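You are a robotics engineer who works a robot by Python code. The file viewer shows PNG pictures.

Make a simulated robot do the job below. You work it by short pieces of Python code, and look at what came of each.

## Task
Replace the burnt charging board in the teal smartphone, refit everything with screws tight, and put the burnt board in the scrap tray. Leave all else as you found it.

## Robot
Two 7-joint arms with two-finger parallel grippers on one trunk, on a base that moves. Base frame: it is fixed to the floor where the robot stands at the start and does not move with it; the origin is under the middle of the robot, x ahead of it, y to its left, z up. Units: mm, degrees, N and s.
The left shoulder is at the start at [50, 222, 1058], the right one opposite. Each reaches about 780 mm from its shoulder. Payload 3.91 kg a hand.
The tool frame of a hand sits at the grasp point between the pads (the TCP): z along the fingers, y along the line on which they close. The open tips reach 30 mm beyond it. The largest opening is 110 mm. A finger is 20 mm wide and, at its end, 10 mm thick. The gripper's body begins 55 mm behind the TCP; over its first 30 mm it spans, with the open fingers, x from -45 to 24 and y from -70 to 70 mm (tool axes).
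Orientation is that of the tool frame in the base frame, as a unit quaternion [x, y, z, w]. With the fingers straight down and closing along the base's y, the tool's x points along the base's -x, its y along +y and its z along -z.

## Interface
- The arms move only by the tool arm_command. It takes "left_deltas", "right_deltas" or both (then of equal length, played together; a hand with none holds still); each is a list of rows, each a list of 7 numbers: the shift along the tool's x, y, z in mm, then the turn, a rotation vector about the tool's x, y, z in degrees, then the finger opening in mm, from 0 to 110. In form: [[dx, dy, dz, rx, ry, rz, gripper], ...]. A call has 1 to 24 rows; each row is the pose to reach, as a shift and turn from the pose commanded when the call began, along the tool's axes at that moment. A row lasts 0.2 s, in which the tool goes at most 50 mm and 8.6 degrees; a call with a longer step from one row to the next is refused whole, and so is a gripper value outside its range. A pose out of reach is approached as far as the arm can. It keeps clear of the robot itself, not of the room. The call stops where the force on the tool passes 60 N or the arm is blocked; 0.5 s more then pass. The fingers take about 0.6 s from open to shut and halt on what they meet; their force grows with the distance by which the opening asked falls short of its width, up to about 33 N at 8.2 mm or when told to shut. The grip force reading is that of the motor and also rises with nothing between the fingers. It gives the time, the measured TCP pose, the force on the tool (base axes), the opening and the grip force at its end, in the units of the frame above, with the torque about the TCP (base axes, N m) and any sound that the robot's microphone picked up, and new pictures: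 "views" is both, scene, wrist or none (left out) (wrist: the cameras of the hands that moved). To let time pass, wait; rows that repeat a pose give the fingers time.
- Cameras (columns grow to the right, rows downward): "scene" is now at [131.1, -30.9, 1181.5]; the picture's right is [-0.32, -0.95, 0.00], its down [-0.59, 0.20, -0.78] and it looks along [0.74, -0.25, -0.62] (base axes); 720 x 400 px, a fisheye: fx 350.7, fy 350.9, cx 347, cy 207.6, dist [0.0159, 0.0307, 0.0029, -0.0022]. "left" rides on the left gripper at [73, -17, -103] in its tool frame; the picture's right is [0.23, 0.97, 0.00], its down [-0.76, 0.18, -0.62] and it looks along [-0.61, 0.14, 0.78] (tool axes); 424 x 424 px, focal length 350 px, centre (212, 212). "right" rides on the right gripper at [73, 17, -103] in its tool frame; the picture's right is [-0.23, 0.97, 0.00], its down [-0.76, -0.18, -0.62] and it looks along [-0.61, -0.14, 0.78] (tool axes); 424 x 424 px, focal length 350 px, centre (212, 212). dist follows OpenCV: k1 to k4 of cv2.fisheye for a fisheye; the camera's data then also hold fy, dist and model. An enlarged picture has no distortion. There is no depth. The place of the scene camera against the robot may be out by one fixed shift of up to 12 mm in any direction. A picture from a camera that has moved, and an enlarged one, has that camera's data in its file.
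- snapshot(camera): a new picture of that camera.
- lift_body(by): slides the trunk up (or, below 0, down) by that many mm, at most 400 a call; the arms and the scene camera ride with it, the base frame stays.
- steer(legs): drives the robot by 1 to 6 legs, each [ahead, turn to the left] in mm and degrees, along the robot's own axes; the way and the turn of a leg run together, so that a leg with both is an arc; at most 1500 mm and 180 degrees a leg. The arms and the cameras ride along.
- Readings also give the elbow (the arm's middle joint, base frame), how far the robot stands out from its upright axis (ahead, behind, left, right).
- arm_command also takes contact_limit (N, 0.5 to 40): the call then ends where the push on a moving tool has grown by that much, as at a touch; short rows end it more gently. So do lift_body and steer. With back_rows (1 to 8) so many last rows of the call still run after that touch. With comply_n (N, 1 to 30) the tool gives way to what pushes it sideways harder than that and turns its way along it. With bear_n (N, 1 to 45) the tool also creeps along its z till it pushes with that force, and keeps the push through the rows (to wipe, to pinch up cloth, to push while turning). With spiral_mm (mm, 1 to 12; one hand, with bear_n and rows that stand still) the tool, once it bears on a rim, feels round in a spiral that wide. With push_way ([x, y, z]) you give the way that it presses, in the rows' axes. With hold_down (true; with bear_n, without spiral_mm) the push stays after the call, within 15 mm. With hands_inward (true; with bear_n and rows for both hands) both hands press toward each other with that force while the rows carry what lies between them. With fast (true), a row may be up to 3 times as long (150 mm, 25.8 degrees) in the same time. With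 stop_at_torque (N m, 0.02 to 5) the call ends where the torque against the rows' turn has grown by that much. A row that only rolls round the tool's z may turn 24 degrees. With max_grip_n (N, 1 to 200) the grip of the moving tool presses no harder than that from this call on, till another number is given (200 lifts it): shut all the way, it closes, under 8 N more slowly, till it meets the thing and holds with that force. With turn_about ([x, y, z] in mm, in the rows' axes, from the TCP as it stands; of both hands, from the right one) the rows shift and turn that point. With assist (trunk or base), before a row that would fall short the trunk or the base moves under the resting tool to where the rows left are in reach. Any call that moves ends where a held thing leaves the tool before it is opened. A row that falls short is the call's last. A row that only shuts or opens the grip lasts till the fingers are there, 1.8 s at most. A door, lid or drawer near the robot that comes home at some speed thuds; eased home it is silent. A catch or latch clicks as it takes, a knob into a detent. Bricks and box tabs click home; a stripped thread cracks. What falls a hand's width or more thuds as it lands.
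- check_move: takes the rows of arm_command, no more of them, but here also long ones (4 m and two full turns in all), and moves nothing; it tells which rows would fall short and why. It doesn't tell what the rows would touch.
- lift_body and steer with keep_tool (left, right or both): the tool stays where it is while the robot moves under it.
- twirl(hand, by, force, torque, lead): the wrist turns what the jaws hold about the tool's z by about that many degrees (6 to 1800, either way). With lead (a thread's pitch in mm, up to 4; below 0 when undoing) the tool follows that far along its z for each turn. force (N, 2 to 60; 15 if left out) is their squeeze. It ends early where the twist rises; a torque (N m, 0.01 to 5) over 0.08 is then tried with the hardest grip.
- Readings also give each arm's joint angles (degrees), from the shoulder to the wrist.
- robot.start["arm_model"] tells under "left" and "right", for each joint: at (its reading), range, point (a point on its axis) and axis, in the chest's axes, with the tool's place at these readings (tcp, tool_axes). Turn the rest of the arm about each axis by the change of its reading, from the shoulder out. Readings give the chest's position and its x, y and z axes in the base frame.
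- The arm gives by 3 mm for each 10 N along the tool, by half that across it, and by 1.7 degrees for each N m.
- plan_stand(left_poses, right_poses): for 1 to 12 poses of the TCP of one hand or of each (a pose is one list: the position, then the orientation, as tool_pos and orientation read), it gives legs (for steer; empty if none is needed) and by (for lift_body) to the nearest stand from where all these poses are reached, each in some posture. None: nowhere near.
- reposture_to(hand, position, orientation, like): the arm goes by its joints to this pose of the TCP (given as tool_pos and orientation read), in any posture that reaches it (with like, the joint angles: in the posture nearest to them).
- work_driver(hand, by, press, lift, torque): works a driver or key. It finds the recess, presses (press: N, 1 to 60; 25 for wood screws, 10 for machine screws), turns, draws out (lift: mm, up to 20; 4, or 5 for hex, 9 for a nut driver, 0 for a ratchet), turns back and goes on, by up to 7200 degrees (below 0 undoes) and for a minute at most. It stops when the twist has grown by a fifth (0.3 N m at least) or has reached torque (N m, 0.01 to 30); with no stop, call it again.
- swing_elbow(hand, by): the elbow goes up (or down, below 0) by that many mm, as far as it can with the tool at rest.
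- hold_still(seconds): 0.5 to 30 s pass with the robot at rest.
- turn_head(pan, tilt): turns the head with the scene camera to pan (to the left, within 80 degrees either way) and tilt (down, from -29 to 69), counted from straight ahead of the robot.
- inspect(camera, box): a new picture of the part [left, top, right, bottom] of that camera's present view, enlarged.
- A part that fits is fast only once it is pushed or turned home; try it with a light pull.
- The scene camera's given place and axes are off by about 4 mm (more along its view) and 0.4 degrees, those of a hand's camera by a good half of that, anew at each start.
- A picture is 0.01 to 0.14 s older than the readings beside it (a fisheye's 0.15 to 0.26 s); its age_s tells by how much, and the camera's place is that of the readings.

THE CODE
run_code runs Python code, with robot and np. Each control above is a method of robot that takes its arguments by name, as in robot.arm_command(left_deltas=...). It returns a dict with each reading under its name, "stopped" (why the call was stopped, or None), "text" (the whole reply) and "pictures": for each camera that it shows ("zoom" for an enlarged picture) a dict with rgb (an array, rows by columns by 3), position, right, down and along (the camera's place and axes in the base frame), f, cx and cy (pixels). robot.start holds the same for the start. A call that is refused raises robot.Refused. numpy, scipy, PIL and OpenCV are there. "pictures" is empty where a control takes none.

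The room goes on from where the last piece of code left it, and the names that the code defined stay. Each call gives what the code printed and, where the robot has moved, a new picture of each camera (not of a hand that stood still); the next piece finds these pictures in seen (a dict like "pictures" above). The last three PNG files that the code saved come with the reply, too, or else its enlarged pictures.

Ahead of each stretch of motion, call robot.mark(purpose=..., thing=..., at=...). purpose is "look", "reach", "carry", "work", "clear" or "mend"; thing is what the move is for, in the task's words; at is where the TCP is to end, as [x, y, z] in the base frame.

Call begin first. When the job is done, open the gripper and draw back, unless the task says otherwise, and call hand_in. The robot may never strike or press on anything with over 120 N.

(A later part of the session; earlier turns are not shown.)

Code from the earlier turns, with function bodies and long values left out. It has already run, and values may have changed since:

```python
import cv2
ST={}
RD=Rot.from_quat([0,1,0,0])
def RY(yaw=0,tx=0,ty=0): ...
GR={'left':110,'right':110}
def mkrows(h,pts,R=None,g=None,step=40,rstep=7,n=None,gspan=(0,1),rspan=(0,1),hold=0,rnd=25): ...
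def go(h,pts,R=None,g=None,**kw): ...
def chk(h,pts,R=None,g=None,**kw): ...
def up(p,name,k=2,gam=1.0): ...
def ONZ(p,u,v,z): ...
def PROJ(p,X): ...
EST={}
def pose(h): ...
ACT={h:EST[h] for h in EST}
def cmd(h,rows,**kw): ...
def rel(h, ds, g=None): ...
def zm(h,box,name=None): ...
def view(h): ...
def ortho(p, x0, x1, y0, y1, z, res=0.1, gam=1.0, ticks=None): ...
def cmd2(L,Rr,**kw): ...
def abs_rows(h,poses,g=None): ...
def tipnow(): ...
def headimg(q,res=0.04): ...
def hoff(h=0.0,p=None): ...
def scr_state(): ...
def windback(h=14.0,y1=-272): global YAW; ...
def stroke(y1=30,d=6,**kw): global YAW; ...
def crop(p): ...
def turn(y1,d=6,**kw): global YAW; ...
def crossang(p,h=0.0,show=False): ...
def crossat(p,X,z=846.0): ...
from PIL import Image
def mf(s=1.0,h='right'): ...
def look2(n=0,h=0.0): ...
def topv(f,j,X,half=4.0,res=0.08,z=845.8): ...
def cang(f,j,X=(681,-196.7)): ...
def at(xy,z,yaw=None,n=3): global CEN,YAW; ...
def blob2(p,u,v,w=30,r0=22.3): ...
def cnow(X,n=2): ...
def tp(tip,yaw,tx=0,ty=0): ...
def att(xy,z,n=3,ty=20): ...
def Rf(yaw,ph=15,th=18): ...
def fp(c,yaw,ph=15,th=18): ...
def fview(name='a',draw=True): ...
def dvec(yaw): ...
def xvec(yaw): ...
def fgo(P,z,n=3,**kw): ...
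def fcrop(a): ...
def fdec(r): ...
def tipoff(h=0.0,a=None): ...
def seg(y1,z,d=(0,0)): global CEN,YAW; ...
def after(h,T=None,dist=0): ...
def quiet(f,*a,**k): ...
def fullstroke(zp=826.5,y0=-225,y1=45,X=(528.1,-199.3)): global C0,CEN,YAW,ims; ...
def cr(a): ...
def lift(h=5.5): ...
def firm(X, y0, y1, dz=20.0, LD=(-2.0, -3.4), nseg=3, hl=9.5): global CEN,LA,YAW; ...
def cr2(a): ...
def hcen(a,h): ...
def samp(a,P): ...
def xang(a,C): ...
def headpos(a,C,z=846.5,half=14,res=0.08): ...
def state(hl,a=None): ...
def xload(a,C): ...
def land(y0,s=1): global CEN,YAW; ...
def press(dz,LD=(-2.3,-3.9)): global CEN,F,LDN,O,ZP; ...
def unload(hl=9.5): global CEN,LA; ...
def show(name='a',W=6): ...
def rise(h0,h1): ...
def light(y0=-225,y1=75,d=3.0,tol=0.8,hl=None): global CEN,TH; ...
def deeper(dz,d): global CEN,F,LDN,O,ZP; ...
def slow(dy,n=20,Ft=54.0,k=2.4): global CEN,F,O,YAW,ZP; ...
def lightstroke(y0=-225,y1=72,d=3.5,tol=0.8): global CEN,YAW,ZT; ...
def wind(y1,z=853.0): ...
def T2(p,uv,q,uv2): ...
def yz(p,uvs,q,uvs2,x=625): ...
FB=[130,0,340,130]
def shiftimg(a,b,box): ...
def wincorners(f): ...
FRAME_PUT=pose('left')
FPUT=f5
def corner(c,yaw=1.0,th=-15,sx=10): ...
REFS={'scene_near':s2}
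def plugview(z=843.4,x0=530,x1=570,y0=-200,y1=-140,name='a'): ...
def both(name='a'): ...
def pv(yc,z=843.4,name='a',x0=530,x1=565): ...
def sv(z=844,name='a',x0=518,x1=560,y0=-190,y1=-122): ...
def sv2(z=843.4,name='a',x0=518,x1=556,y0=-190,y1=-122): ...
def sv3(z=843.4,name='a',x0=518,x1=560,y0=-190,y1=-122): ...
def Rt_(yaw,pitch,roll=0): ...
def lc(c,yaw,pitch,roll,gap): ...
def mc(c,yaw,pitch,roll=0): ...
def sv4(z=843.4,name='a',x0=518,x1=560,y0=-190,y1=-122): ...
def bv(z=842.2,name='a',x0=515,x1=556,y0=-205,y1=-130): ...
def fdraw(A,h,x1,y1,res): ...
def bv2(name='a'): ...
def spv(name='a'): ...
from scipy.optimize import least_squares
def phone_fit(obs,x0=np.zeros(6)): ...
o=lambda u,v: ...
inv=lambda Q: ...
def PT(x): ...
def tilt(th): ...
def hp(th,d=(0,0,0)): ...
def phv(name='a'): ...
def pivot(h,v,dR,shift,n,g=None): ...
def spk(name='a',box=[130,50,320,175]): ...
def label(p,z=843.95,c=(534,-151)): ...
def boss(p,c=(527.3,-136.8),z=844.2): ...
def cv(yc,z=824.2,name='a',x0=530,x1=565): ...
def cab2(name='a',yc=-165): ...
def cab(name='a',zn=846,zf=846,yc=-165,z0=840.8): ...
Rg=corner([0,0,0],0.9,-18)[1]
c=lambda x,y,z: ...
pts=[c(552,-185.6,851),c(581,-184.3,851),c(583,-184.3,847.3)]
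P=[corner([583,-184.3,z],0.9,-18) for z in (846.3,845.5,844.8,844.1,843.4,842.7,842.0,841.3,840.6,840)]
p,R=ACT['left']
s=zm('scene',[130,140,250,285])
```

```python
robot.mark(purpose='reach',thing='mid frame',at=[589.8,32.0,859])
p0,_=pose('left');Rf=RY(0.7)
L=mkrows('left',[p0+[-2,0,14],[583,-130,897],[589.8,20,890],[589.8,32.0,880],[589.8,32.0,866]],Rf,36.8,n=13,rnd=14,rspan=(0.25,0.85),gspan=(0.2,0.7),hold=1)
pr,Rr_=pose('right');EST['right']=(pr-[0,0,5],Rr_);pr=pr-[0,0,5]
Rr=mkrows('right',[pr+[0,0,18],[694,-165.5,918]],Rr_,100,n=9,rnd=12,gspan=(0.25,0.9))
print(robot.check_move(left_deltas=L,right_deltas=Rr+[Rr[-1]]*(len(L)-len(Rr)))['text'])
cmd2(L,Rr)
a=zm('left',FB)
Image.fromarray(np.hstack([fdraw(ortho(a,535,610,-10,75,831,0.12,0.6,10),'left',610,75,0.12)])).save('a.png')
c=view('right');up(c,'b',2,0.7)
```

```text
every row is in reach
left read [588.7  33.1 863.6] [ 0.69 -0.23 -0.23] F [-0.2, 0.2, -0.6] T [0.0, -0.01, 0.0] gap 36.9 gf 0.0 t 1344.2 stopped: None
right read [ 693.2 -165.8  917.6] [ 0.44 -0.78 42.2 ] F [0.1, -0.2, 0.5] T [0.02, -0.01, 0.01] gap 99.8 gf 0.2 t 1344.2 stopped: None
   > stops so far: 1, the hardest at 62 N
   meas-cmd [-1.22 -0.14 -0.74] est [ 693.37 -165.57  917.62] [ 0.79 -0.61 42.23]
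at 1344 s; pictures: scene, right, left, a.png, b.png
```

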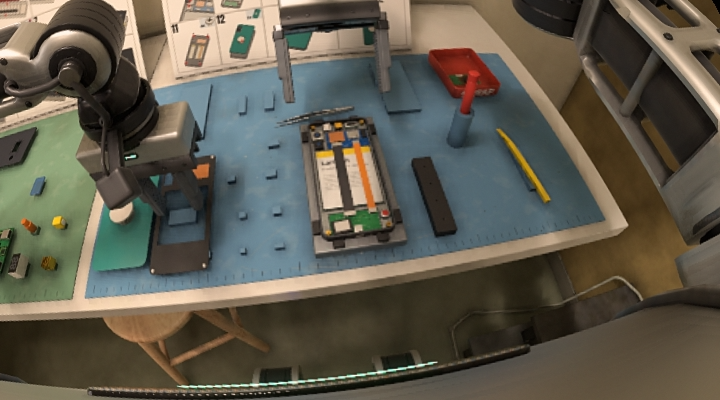

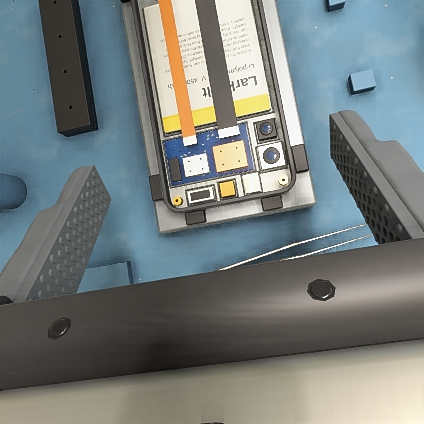

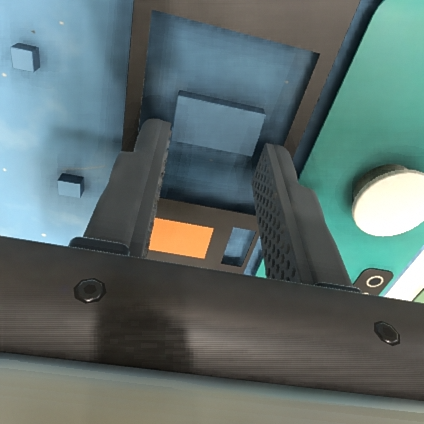

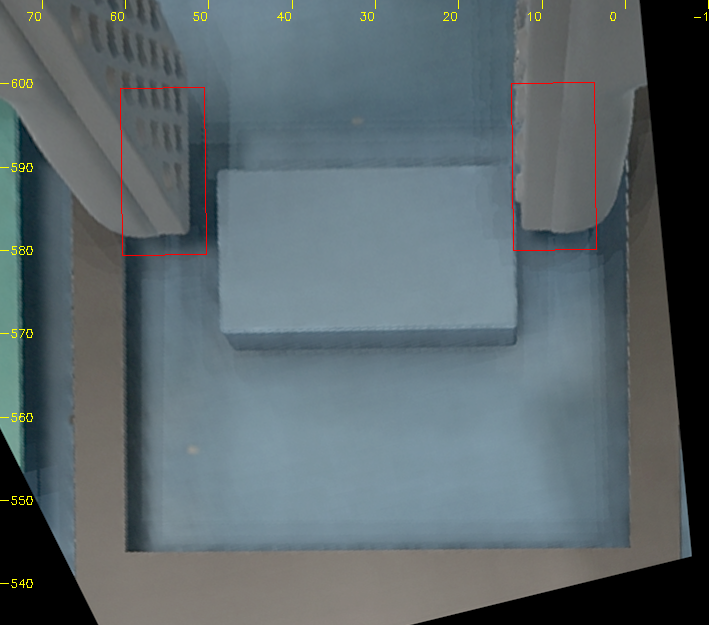

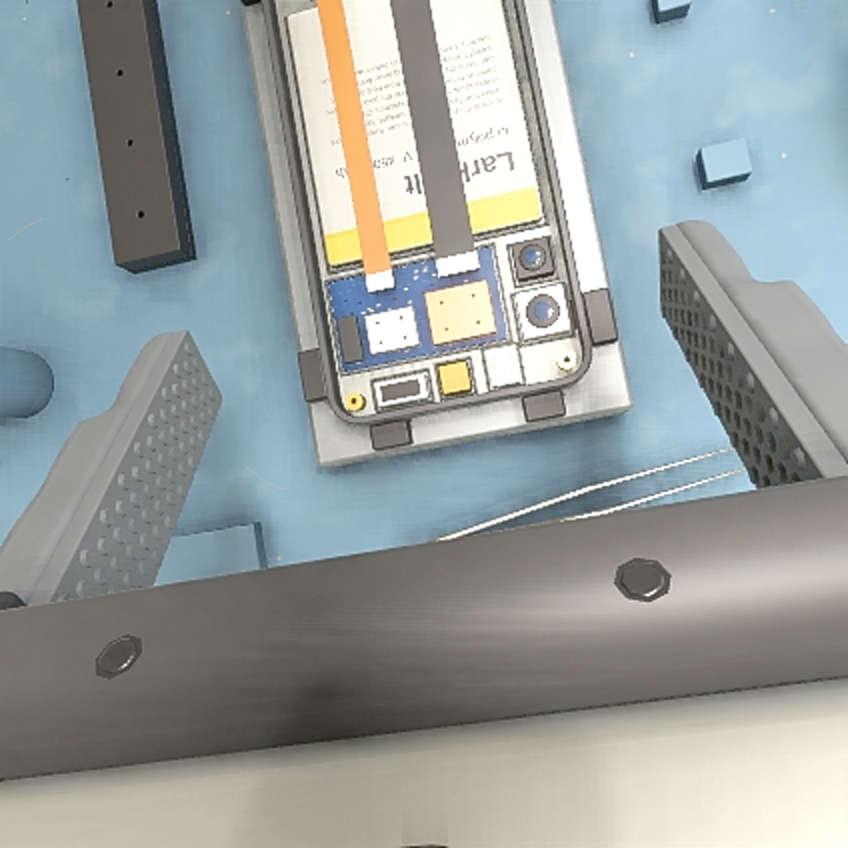

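```python
up(a,'a',2,0.7)
Image.fromarray(fdraw(ortho(FPUT,535,610,-10,75,831,0.12,0.6,10),'left',610,75,0.12)).save('b.png')
print(FPUT['tcp'],a['tcp'])
s=zm('scene',[295,115,415,260]);REFS['scene_rebuilt']=s
r_=zm('right',[150,110,310,230]);REFS['right_farend']=r_
Image.fromarray(np.vstack([ortho(r_,655,695,-212,-120,844.2,0.1,0.7,5),ortho(s,515,560,-212,-120,844.2,0.1,0.6,5)])).save('c.png')
```

```text
[589.99  32.12 859.76] [589.8  32.  866. ]
at 1344 s; pictures: a.png, b.png, c.png
```

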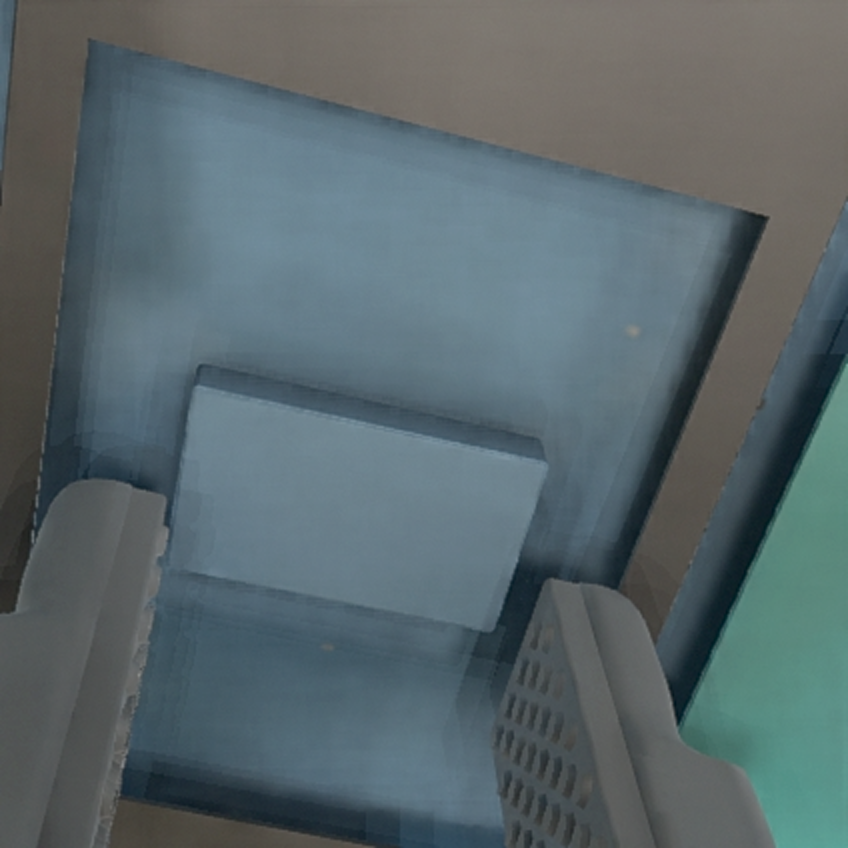

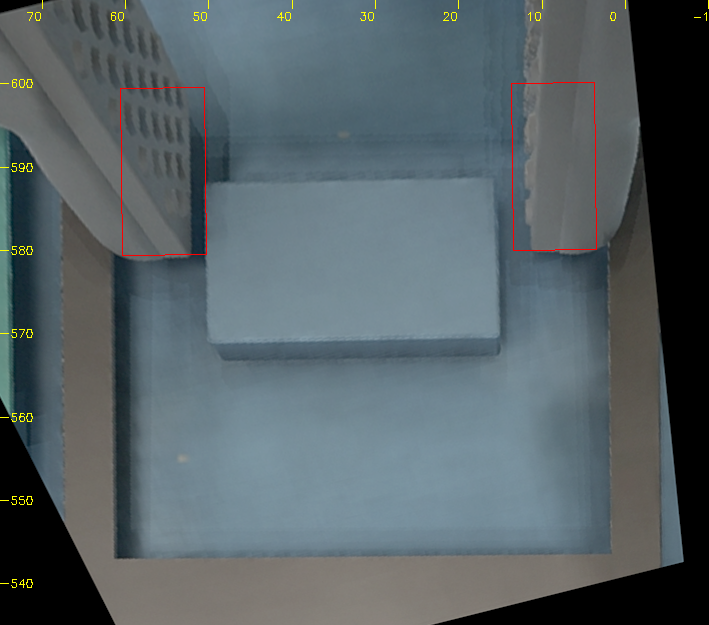

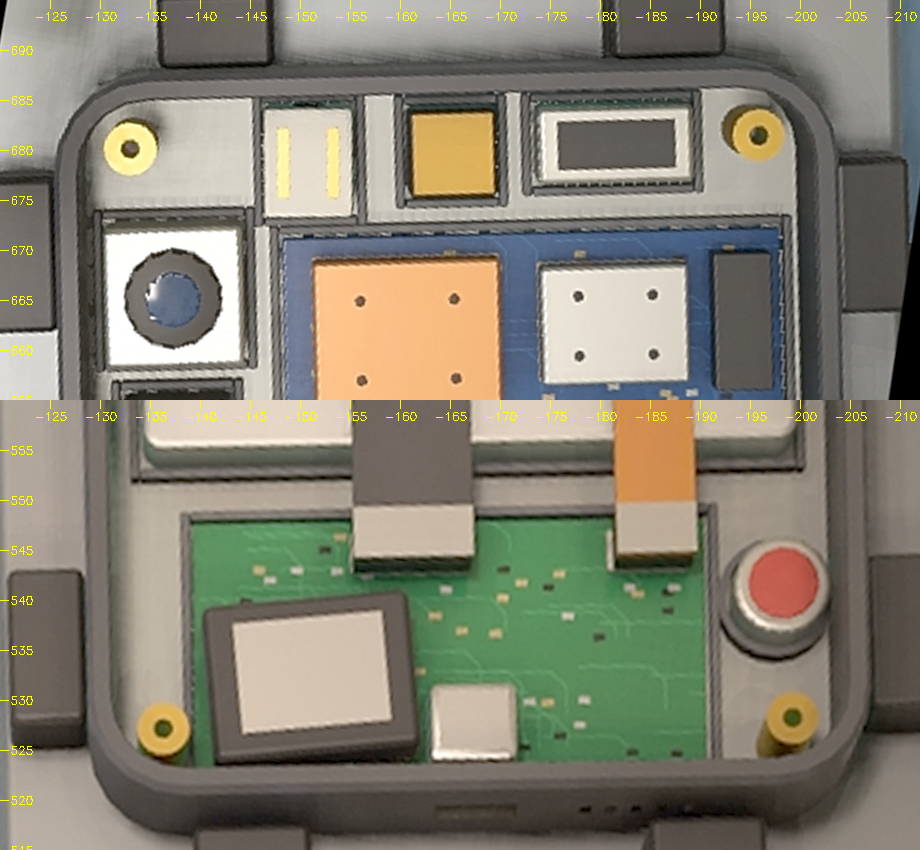

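```python
uvF=np.array([(108,45),(806,231),(214,398),(575,479),(514,651)])/2-0.25
uvA=np.array([(89,38),(769,217),(196,385),(549,463),(493,633)])/2-0.25
WP=[np.array(ONZ(FPUT,*u,831)) if True else 0 for u in uvF]
print(np.round(WP,1))
def toff(p,uv,W):
    f=lambda x: np.concatenate([np.array(PROJ(p,w-x))-u for w,u in zip(W,uv)])
    s=least_squares(f,np.zeros(3));return s.x,np.round(s.fun,1)
x,res=toff(a,uvA,WP);print('true-cmd',x,res,'true',a['tcp']+x,'FPUT',FPUT['tcp'])
```

```text
[[543.7   1.7 831. ]
 [543.1  61.4 831. ]
 [569.5  15.2 831. ]
 [568.8  50.  831. ]
 [588.   50.4 831. ]]
true-cmd [-0.39  1.96 -2.22] [-0.5  0.9  0.7  0.2 -0.2 -0.4  0.2 -0.4 -0.2 -0.5] true [589.41  33.96 863.78] FPUT [589.99  32.12 859.76]
at 1344 s; pictures: none, as the robot has not moved
```

```python
cmd('left',rel('left',[[0.3,-1.2,-0.6],[0.5,-1.85,-1.4],[0.5,-1.85,-2.4],[0.5,-1.85,-3.4],[0.5,-1.85,-4.2],[0.5,-1.85,-4.2]]),contact_limit=2.5)
a=zm('left',FB)
def track(p0,uv0,p1,guess=None,w=14):
    g0=cv2.cvtColor(p0['rgb'],cv2.COLOR_RGB2GRAY).astype(np.float32);g1=cv2.cvtColor(p1['rgb'],cv2.COLOR_RGB2GRAY).astype(np.float32);out=[]
    for i,u in enumerate(uv0):
        g=u if guess is None else guess[i]
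        T=cv2.getRectSubPix(g0,(2*w+1,2*w+1),tuple(map(float,u)));S=cv2.getRectSubPix(g1,(2*w+25,2*w+25),tuple(map(float,g)))
        M=cv2.matchTemplate(cv2.resize(S,None,fx=4,fy=4,interpolation=cv2.INTER_CUBIC),cv2.resize(T,None,fx=4,fy=4,interpolation=cv2.INTER_CUBIC),cv2.TM_CCOEFF_NORMED)
        j,k=np.unravel_index(M.argmax(),M.shape);out.append([g[0]+k/4-12,g[1]+j/4-12])
    return np.array(out)
uv=track(FPUT,uvF,a,w=10);print(uv-uvF)
x,res=toff(a,uv,WP);print('true',a['tcp']+x,res,'FPUT',FPUT['tcp'])
up(a,'a',2,0.7)
```

```text
left read [590.7  30.3 859.2] [ 0.69 -0.23 -0.23] F [-0.1, -0.5, 1.6] T [0.02, 0.0, 0.0] gap 36.9 gf 0.1 t 1345.9 stopped: None
   > stops so far: 1, the hardest at 62 N
[[-1.75 -8.75]
 [-2.75 11.  ]
 [ 7.5  -4.  ]
 [ 8.   -4.25]
 [-4.   -6.5 ]]
true [590.04  31.73 861.12] [  3.9   8.3   2.3 -14.1  -5.3   1.9  -7.    1.    5.6   3. ] FPUT [589.99  32.12 859.76]
at 1346 s; pictures: scene, left, a.png
```

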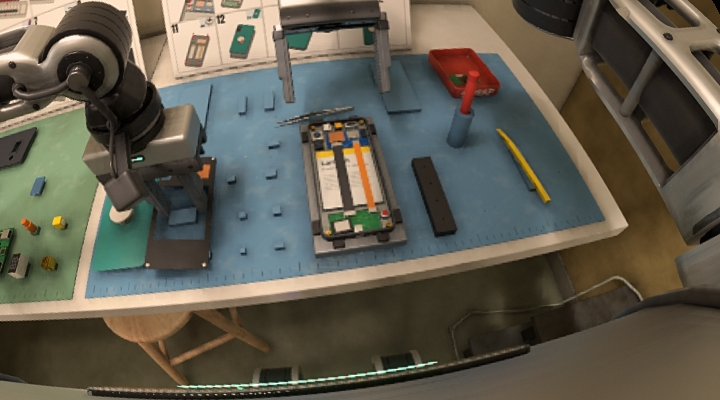

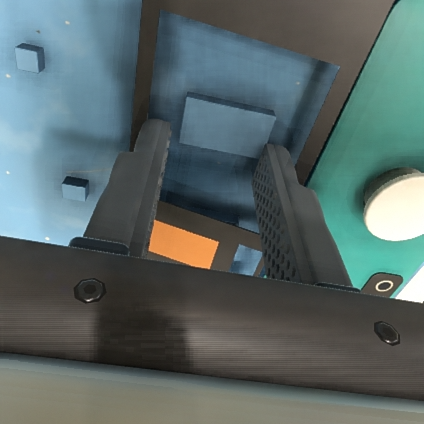

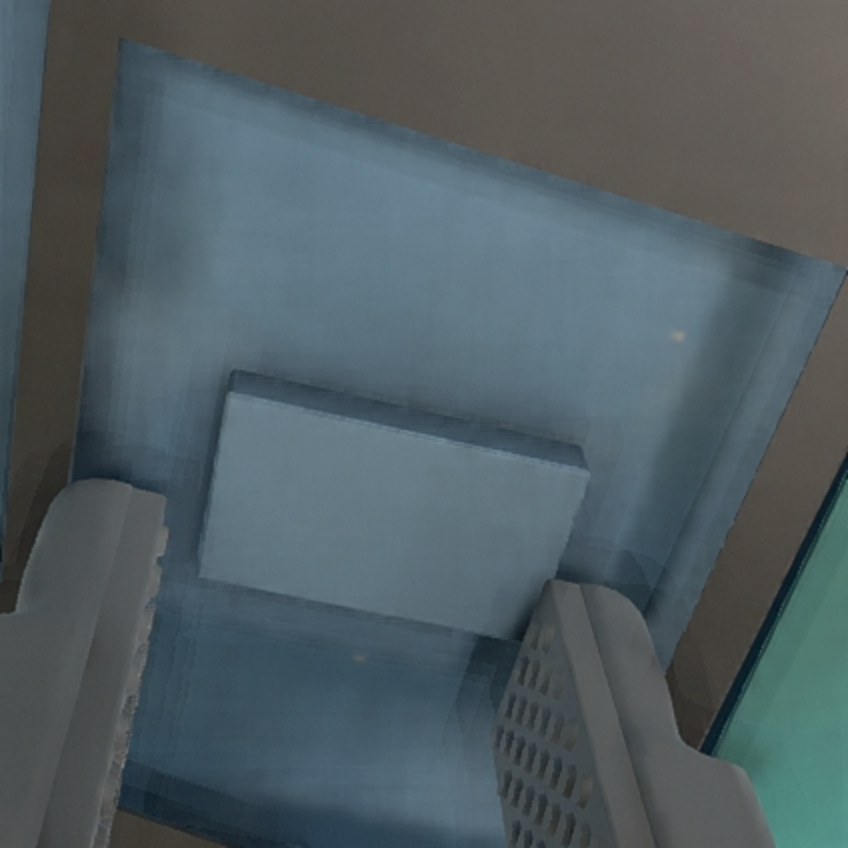

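```python
s=zm('scene',[130,140,250,285]);up(s,'a',1.4,0.7)
s2=zm('scene',[150,180,220,240]);up(s2,'b',1.4,0.7)
uvA=np.array([(231,390),(589,471),(200,577)])/2-0.25
W2=[np.array(ONZ(FPUT,*(np.array(u)/2-0.25),831)) for u in ((214,398),(575,479),(186,583))]
x,res=toff(a,uvA,W2);print('true',a['tcp']+x,res,'cmd',a['tcp'])
print(np.round([ONZ(a,*(np.array(u)/2-0.25),831) for u in ((121,39),(848,268))],1))
```

```text
true [590.75  30.81 860.51] [-0.8  0.5  0.3 -0.3  0.6 -0.3] cmd [590.3   30.15 861.8 ]
[[543.5   0.6 831. ]
 [545.9  65.3 831. ]]
at 1349 s; pictures: a.png, b.png
```

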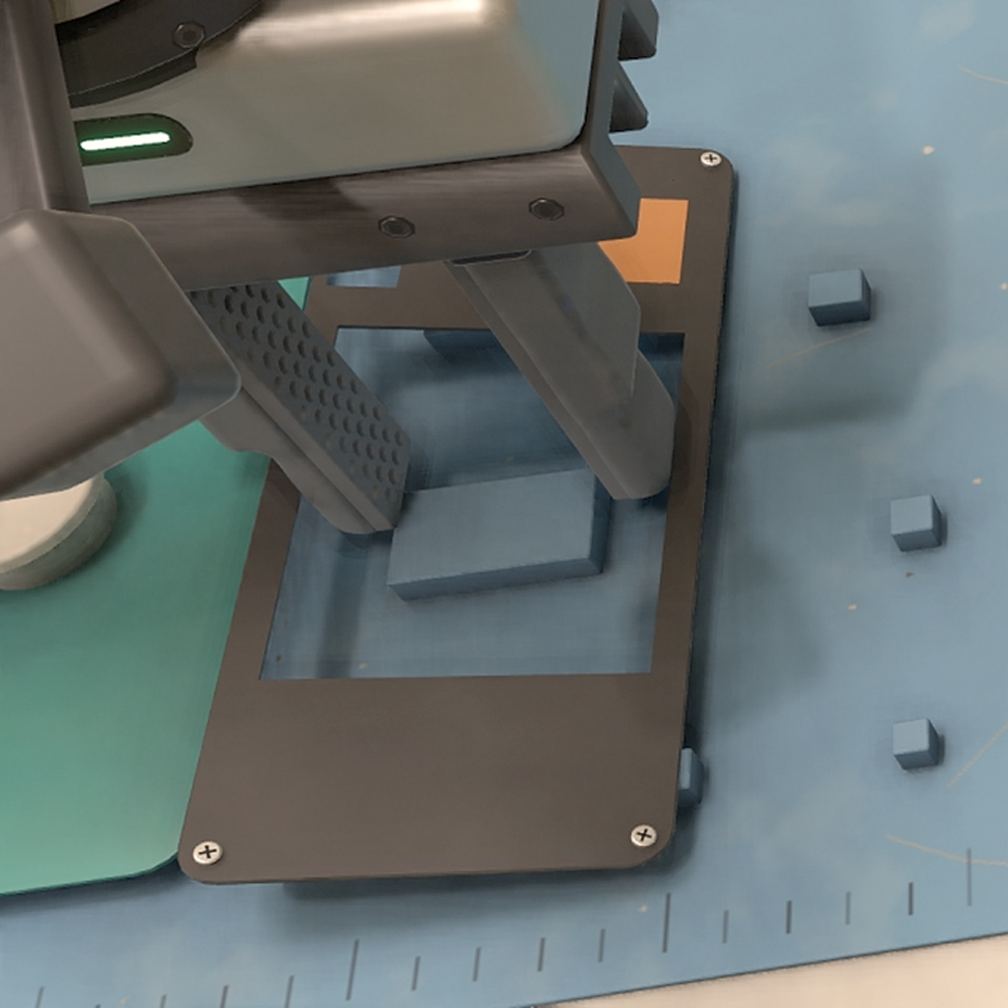

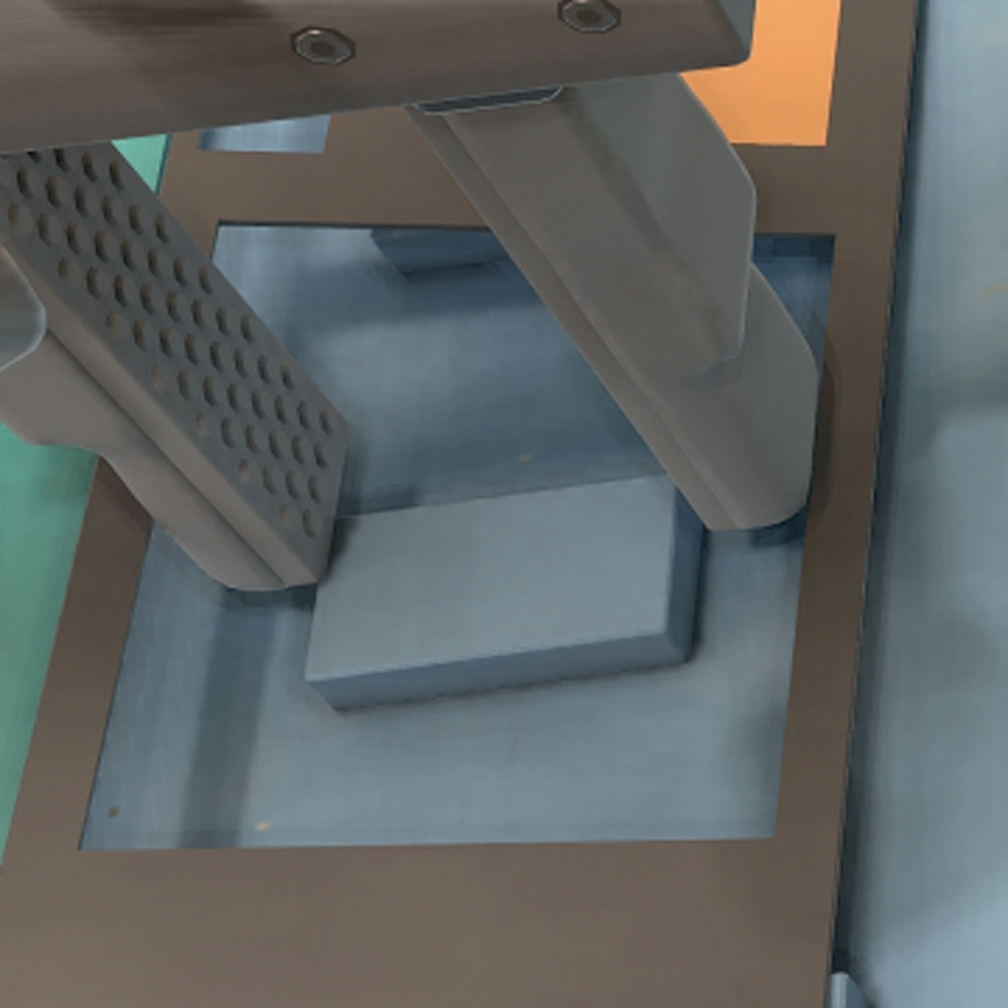

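```python
robot.mark(purpose='mend',thing='mid frame',at=[601.5,32,864])
ds=[[0,0,0.4],[0,0,0.8],[0,0,1.2],[0,0,1.6],[0,0.2,2.0],[0,0.5,2.6],[1,1.0,3.2],[4,1.4,3.4],[8,1.4,3.4],[10.5,1.4,3.2],[11.2,1.4,3.0],[11.2,1.4,3.0]]
cmd('left',rel('left',ds,[36.8]*6+[36,34,32,31,31,31]))
a=zm('left',FB);up(a,'a',2,0.7)
s=zm('scene',[130,140,250,285]);Image.fromarray(ortho(s,495,685,-20,85,831,0.18,0.7,10)).save('b.png')
Image.fromarray(fdraw(ortho(a,545,625,-10,75,831,0.12,0.6,10),'left',625,75,0.12)).save('c.png')
```

```text
left read [602.5  31.8 863.8] [ 0.69 -0.11 -0.23] F [-0.3, 0.1, 0.1] T [0.01, 0.01, 0.01] gap 30.5 gf 0.2 t 1351.8 stopped: None
   > stops so far: 1, the hardest at 62 N
at 1352 s; pictures: scene, left, a.png, b.png, c.png
```

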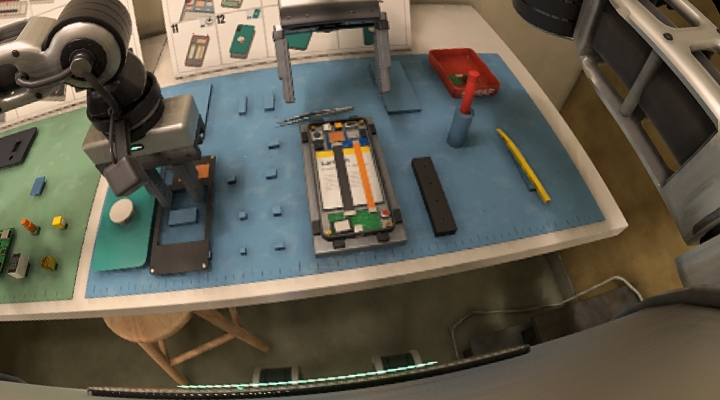

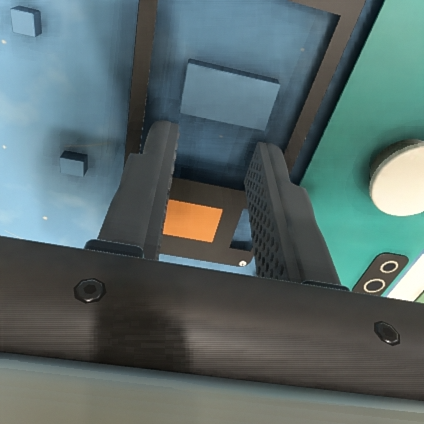

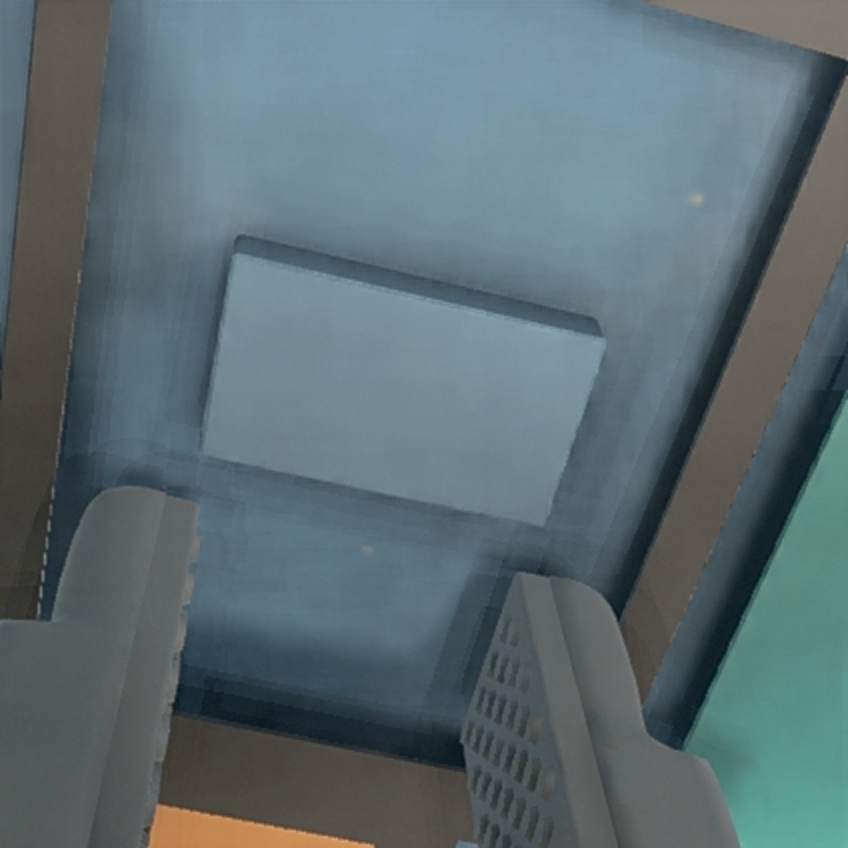

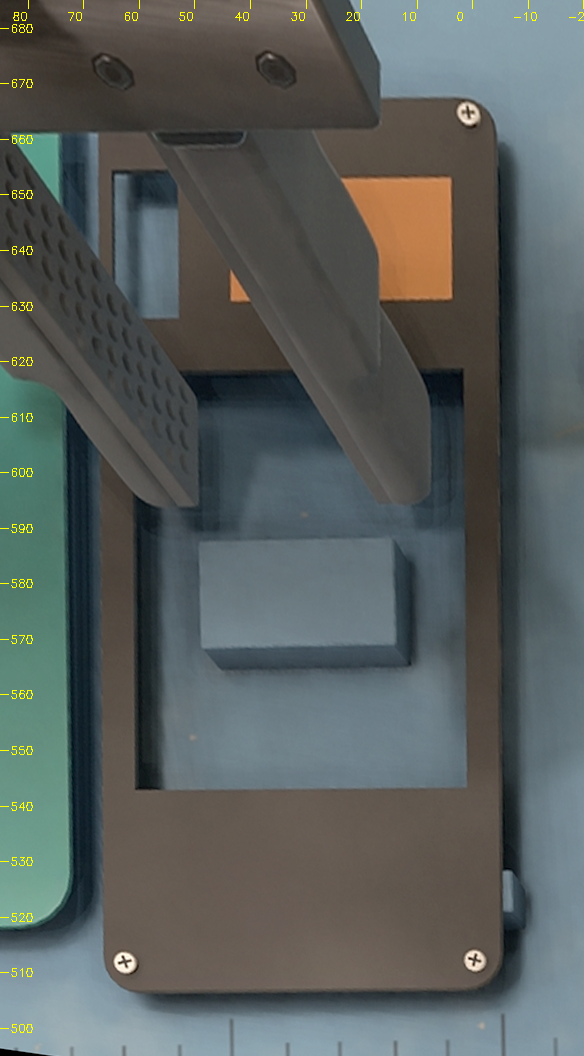

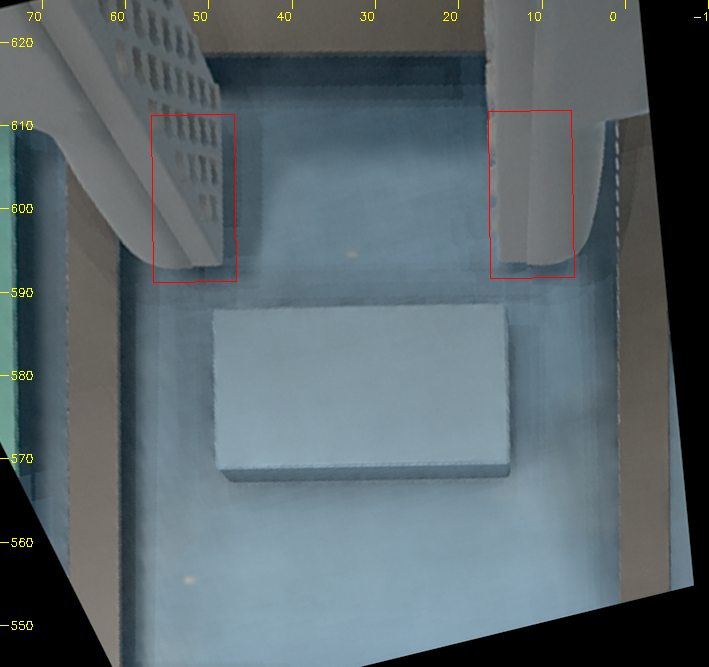

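```python
W4=[np.array(ONZ(FPUT,*(np.array(u)/2-0.25),831)) for u in ((214,398),(575,479),(514,651),(186,583))]
x,res=toff(a,np.array([(235,252),(606,340),(546,525),(203,455)])/2-0.25,W4);T_=a['tcp']+x;print('true',T_,res,'cmd',a['tcp'])
d=np.array([601.3,32.2,859.4])-T_;print(d)
cmd('left',rel('left',[d*s for s in (0.25,0.5,0.75,0.92,1,1)]),contact_limit=2.5)
a=zm('left',FB);up(a,'a',2,0.7)
```

```text
true [601.97  32.73 863.69] [-0.2 -0.3  0.7 -0.7 -1.6  1.3  1.1 -0.2] cmd [601.5   31.55 864.8 ]
[-0.67 -0.53 -4.29]
left read [601.4  31.  858.1] [ 0.69 -0.11 -0.23] F [-0.9, -0.1, 0.1] T [-0.02, 0.0, 0.02] gap 30.5 gf 0.0 t 1356.5 stopped: None
   > stops so far: 1, the hardest at 62 N
at 1356 s; pictures: scene, left, a.png
```

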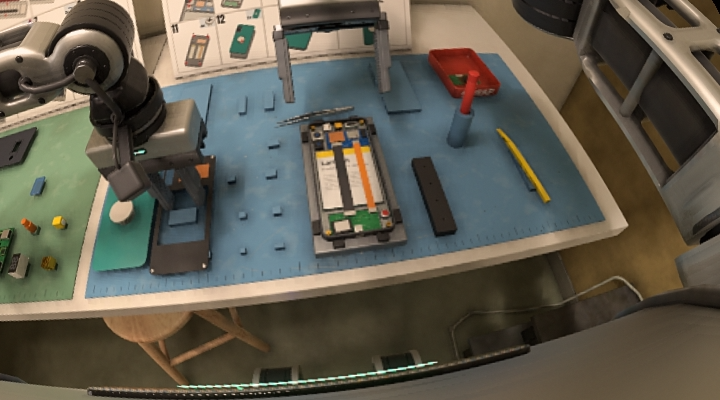

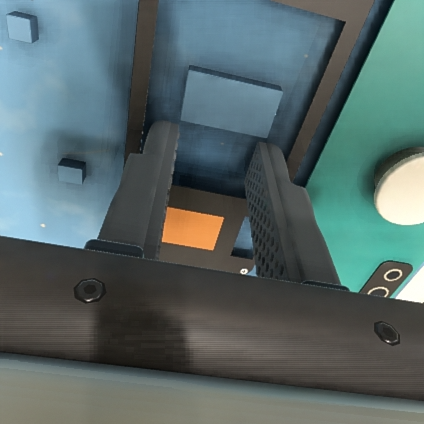

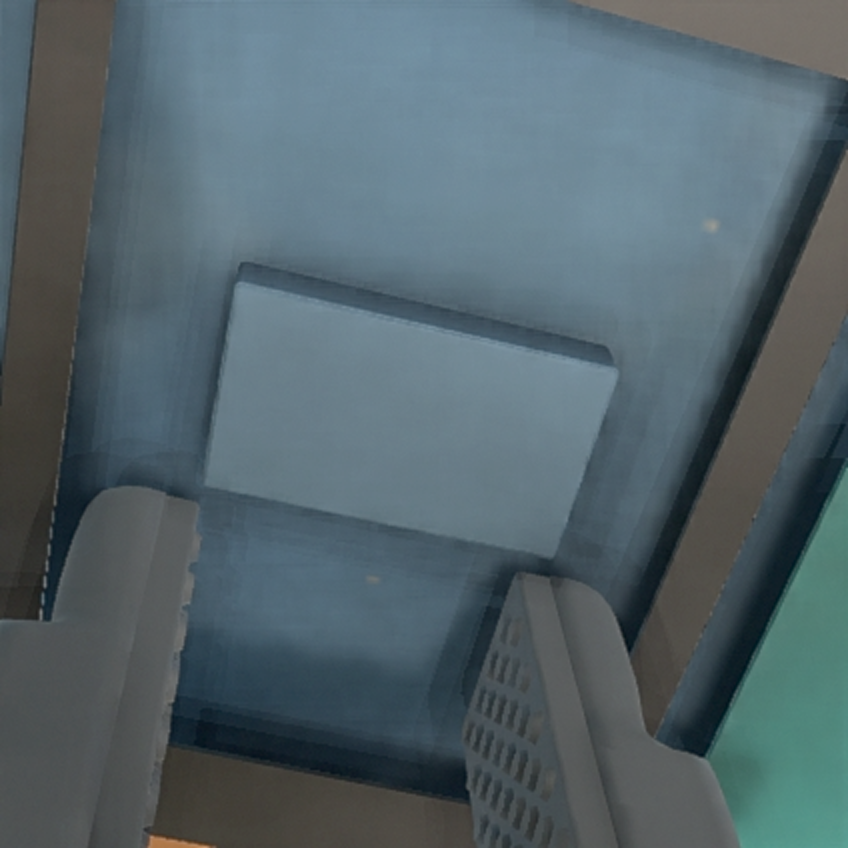

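```python
x,res=toff(a,np.array([(237,281),(618,372),(555,558),(205,485)])/2-0.25,W4);T_=a['tcp']+x;print('true',T_,res,'cmd',a['tcp'])
assert 858.3<T_[2]<860.1 and abs(T_[1]-32.2)<1.5
cmd('left',rel('left',[[0,0,0]]*6,[34.5,38.5,42,42,42,42]))
FG0=zm('left',FB);up(FG0,'b',1.5,0.7)
assert ST['left_finger_gap']<41
robot.mark(purpose='carry',thing='mid frame',at=[617,-166,874])
cmd('left',rel('left',[[0,0,0.5],[0,0,1.5],[0,0,3],[0,0,5],[0,0,7],[0,0,8]]))
FG=zm('left',FB);up(FG,'a',1.5,0.7)
s=zm('scene',[130,140,250,285]);Image.fromarray(ortho(s,495,685,-20,85,839,0.18,0.7,10)).save('c.png')
```

```text
true [601.02  32.04 858.78] [ 0.1 -0.1  0.5 -1.4 -1.5  1.   0.8  0.7] cmd [600.83  31.02 860.51]
left read [601.4  30.9 858.2] [ 0.69 -0.11 -0.23] F [0.0, -0.5, 0.4] T [0.04, -0.03, 0.03] gap 39.9 gf 0.0 t 1357.8 stopped: None
   > left_mean force: [0.11, 0.0, -0.13]
   > right_mean force: [-0.06, -0.04, -0.05]
   > stops so far: 1, the hardest at 62 N
left read [601.1  31.8 865.3] [ 0.69 -0.11 -0.23] F [0.3, -0.6, -0.1] T [0.02, 0.02, 0.0] gap 39.9 gf 0.1 t 1359.2 stopped: None
   > stops so far: 1, the hardest at 62 N
at 1359 s; pictures: scene, left, b.png, a.png, c.png
```

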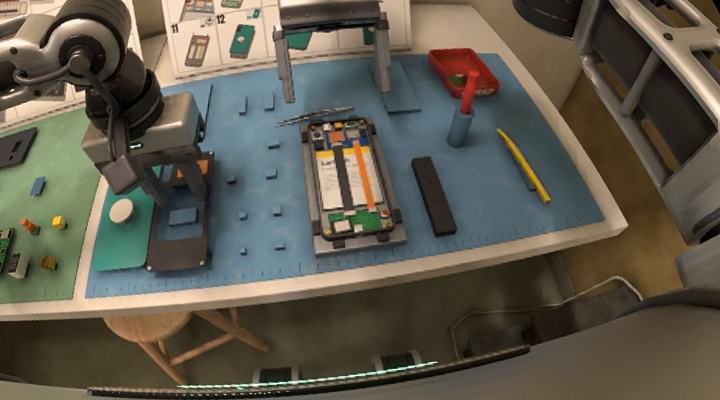

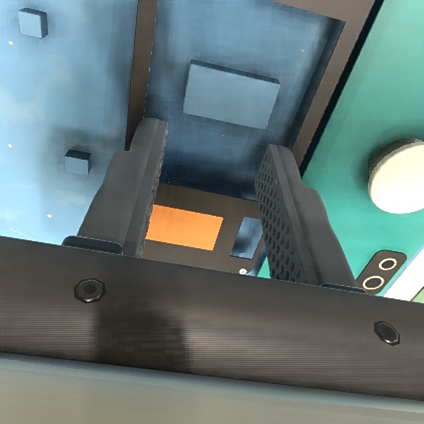

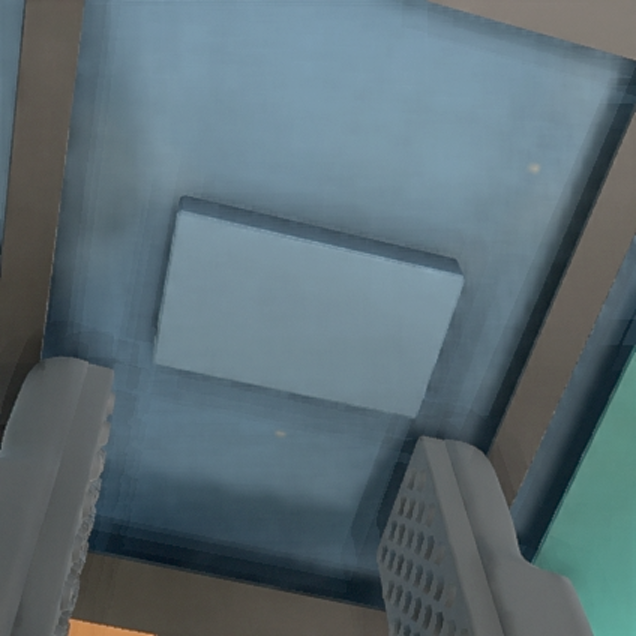

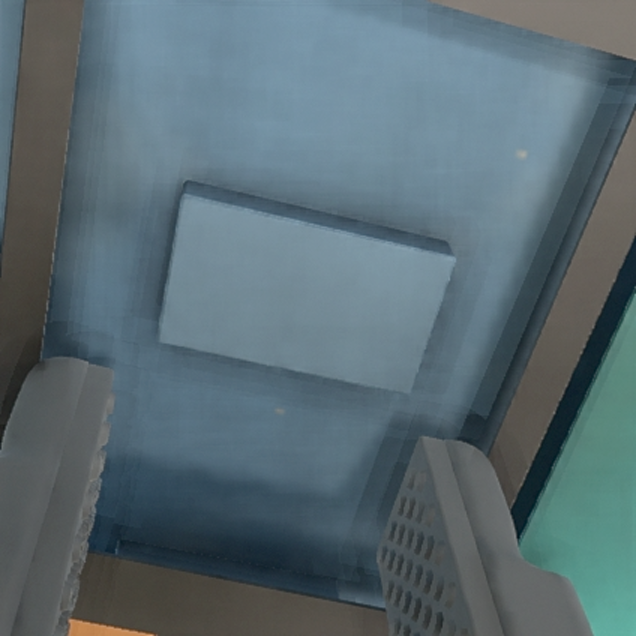

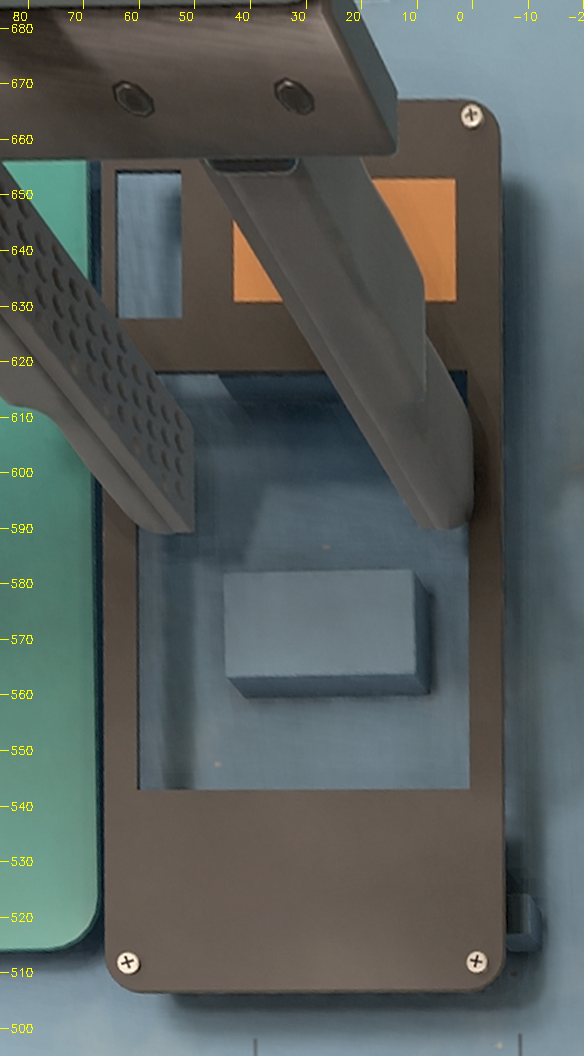

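```python
Rf=RY(1.3);p0,_=pose('left')
pts=[[602,22,892],[616.3,-150,892],[616.3,-166.3,887],[616.3,-166.3,881.5]]
chk('left',pts,Rf,n=20,rnd=16)
go('left',pts,Rf,n=20,rnd=16,rspan=(0.15,0.8),hold=1)
def frv(z,name='a'):
    s=zm('scene',[300,185,415,260]);r_=zm('right',[150,110,310,230])
    Image.fromarray(np.vstack([ortho(r_,665,695,-212,-120,z,0.09,0.7,5),ortho(r_,665,695,-212,-120,846.9,0.09,0.7,5),ortho(s,512,545,-212,-120,z,0.09,0.6,5)])).save(name+'.png');return s,r_
s,r_=frv(853.3)
```

```text
every row is in reach
left read [ 616.6 -165.   879.9] [ 1.26  0.   -0.11] F [-0.4, -0.6, -0.2] T [0.0, 0.02, 0.04] gap 39.9 gf 0.1 t 1366.6 stopped: None
   > stops so far: 1, the hardest at 62 N
at 1367 s; pictures: scene, left, a.png
```

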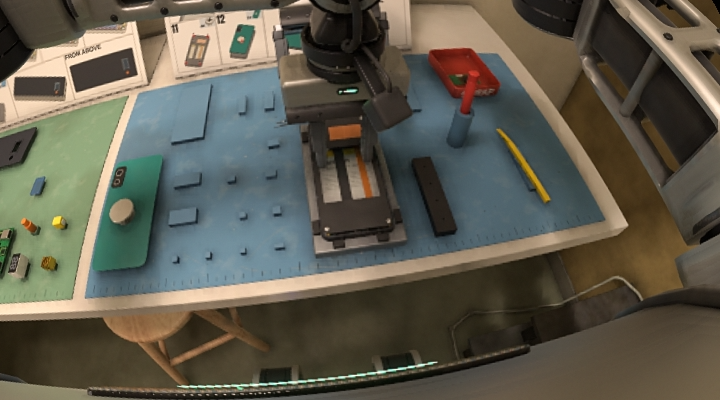

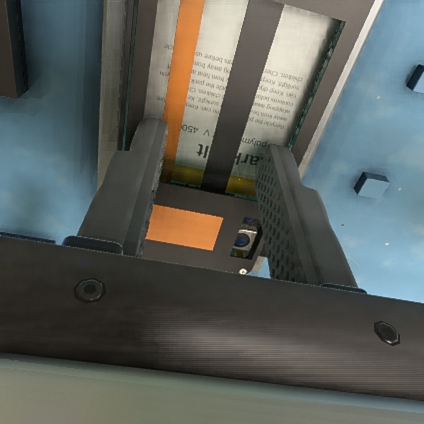

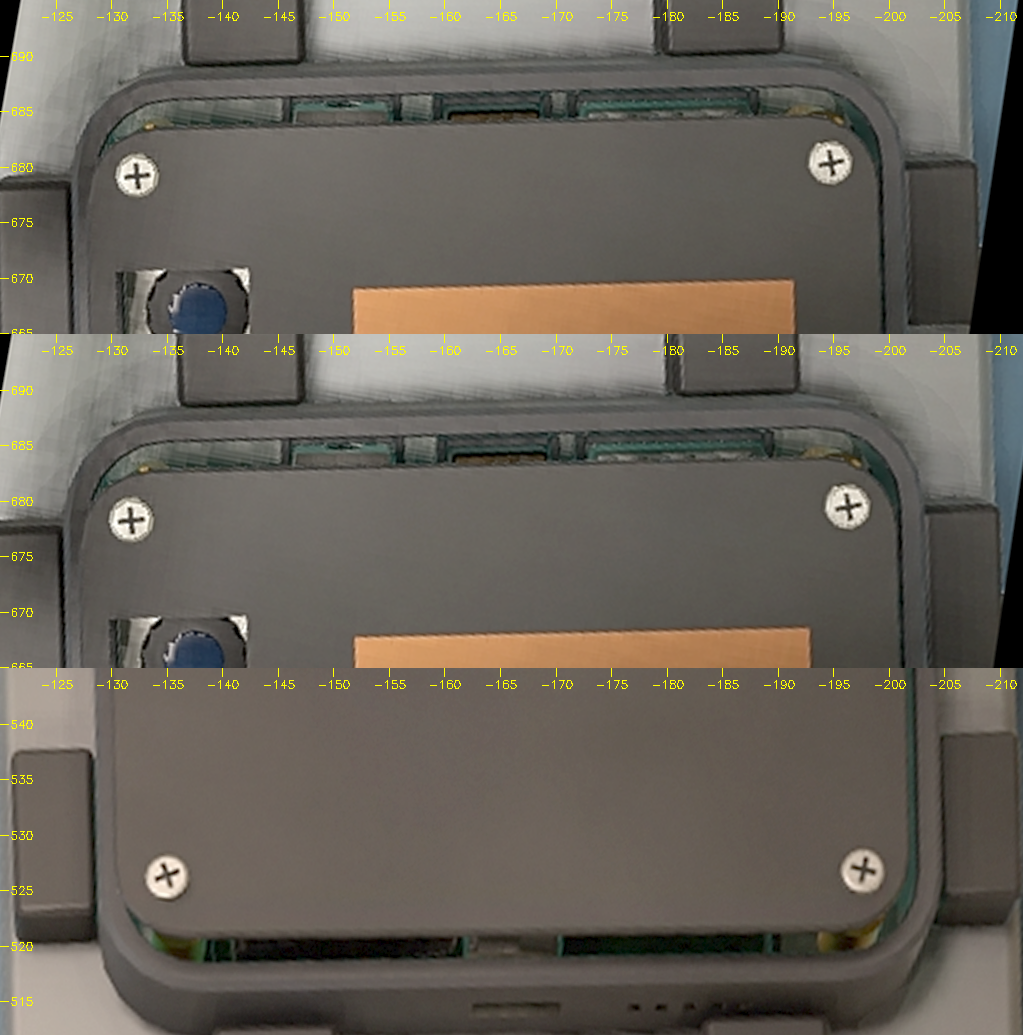

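```python
def blob(p,c,z,rad=3.2,kind='screw'):
    res=0.05;x1=c[0]+rad+1.5;y1=c[1]+rad+1.5
    im=ortho(p,c[0]-rad-1.5,x1,c[1]-rad-1.5,y1,z,res,1.0).astype(float);g=im.mean(2)
    m=(g>(np.percentile(g,95)+np.percentile(g,30))/2).astype(np.uint8);m=cv2.morphologyEx(m,cv2.MORPH_CLOSE,np.ones((15,15)));m=cv2.morphologyEx(m,cv2.MORPH_OPEN,np.ones((9,9)))
    n,L,st,ce=cv2.connectedComponentsWithStats(m);k=1+np.argmin(np.linalg.norm(ce[1:]-np.array(m.shape[::-1])/2,axis=1)+1e3*(st[1:,4]<1500))
    cs,_=cv2.findContours((L==k).astype(np.uint8),cv2.RETR_EXTERNAL,cv2.CHAIN_APPROX_NONE)
    (u,w),r=cv2.minEnclosingCircle(max(cs,key=len));return np.round([x1-w*res,y1-u*res,r*res],2)
BO={'NL':boss(REFS['scene_rebuilt'],(527,-136.3)),'NR':boss(REFS['scene_rebuilt'],(528,-199.2)),'FL':np.array([680.2,-133.0,0]),'FR':np.array([681.5,-195.8,0])};print(BO)
p0,_=pose('left');Rf=RY(1.45)
go('left',[p0+[0.9,-1.0,-2.0]],Rf,n=4,hold=1,contact_limit=2.5)
z=850.2;s,r_=frv(z)
for k in BO: print(k,blob(s if k[0]=='N' else r_,BO[k],z)-BO[k])
```

```text
{'NL': array([ 527.19, -136.29,    2.51]), 'NR': array([ 528.26, -199.13,    2.57]), 'FL': array([ 680.2, -133. ,    0. ]), 'FR': array([ 681.5, -195.8,    0. ])}
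left read [ 616.9 -166.8  877. ] [ 1.26  0.   -0.11] F [0.4, -0.4, 0.2] T [-0.02, 0.0, -0.04] gap 39.9 gf 0.1 t 1370.5 stopped: None
   > stops so far: 1, the hardest at 62 N
NL [ 0.58 -0.04 -0.65]
NR [ 0.12  0.07 -0.68]
FL [ 0.63 -0.85  1.88]
FR [ 0.51 -0.5   1.88]
at 1371 s; pictures: scene, a.png
```

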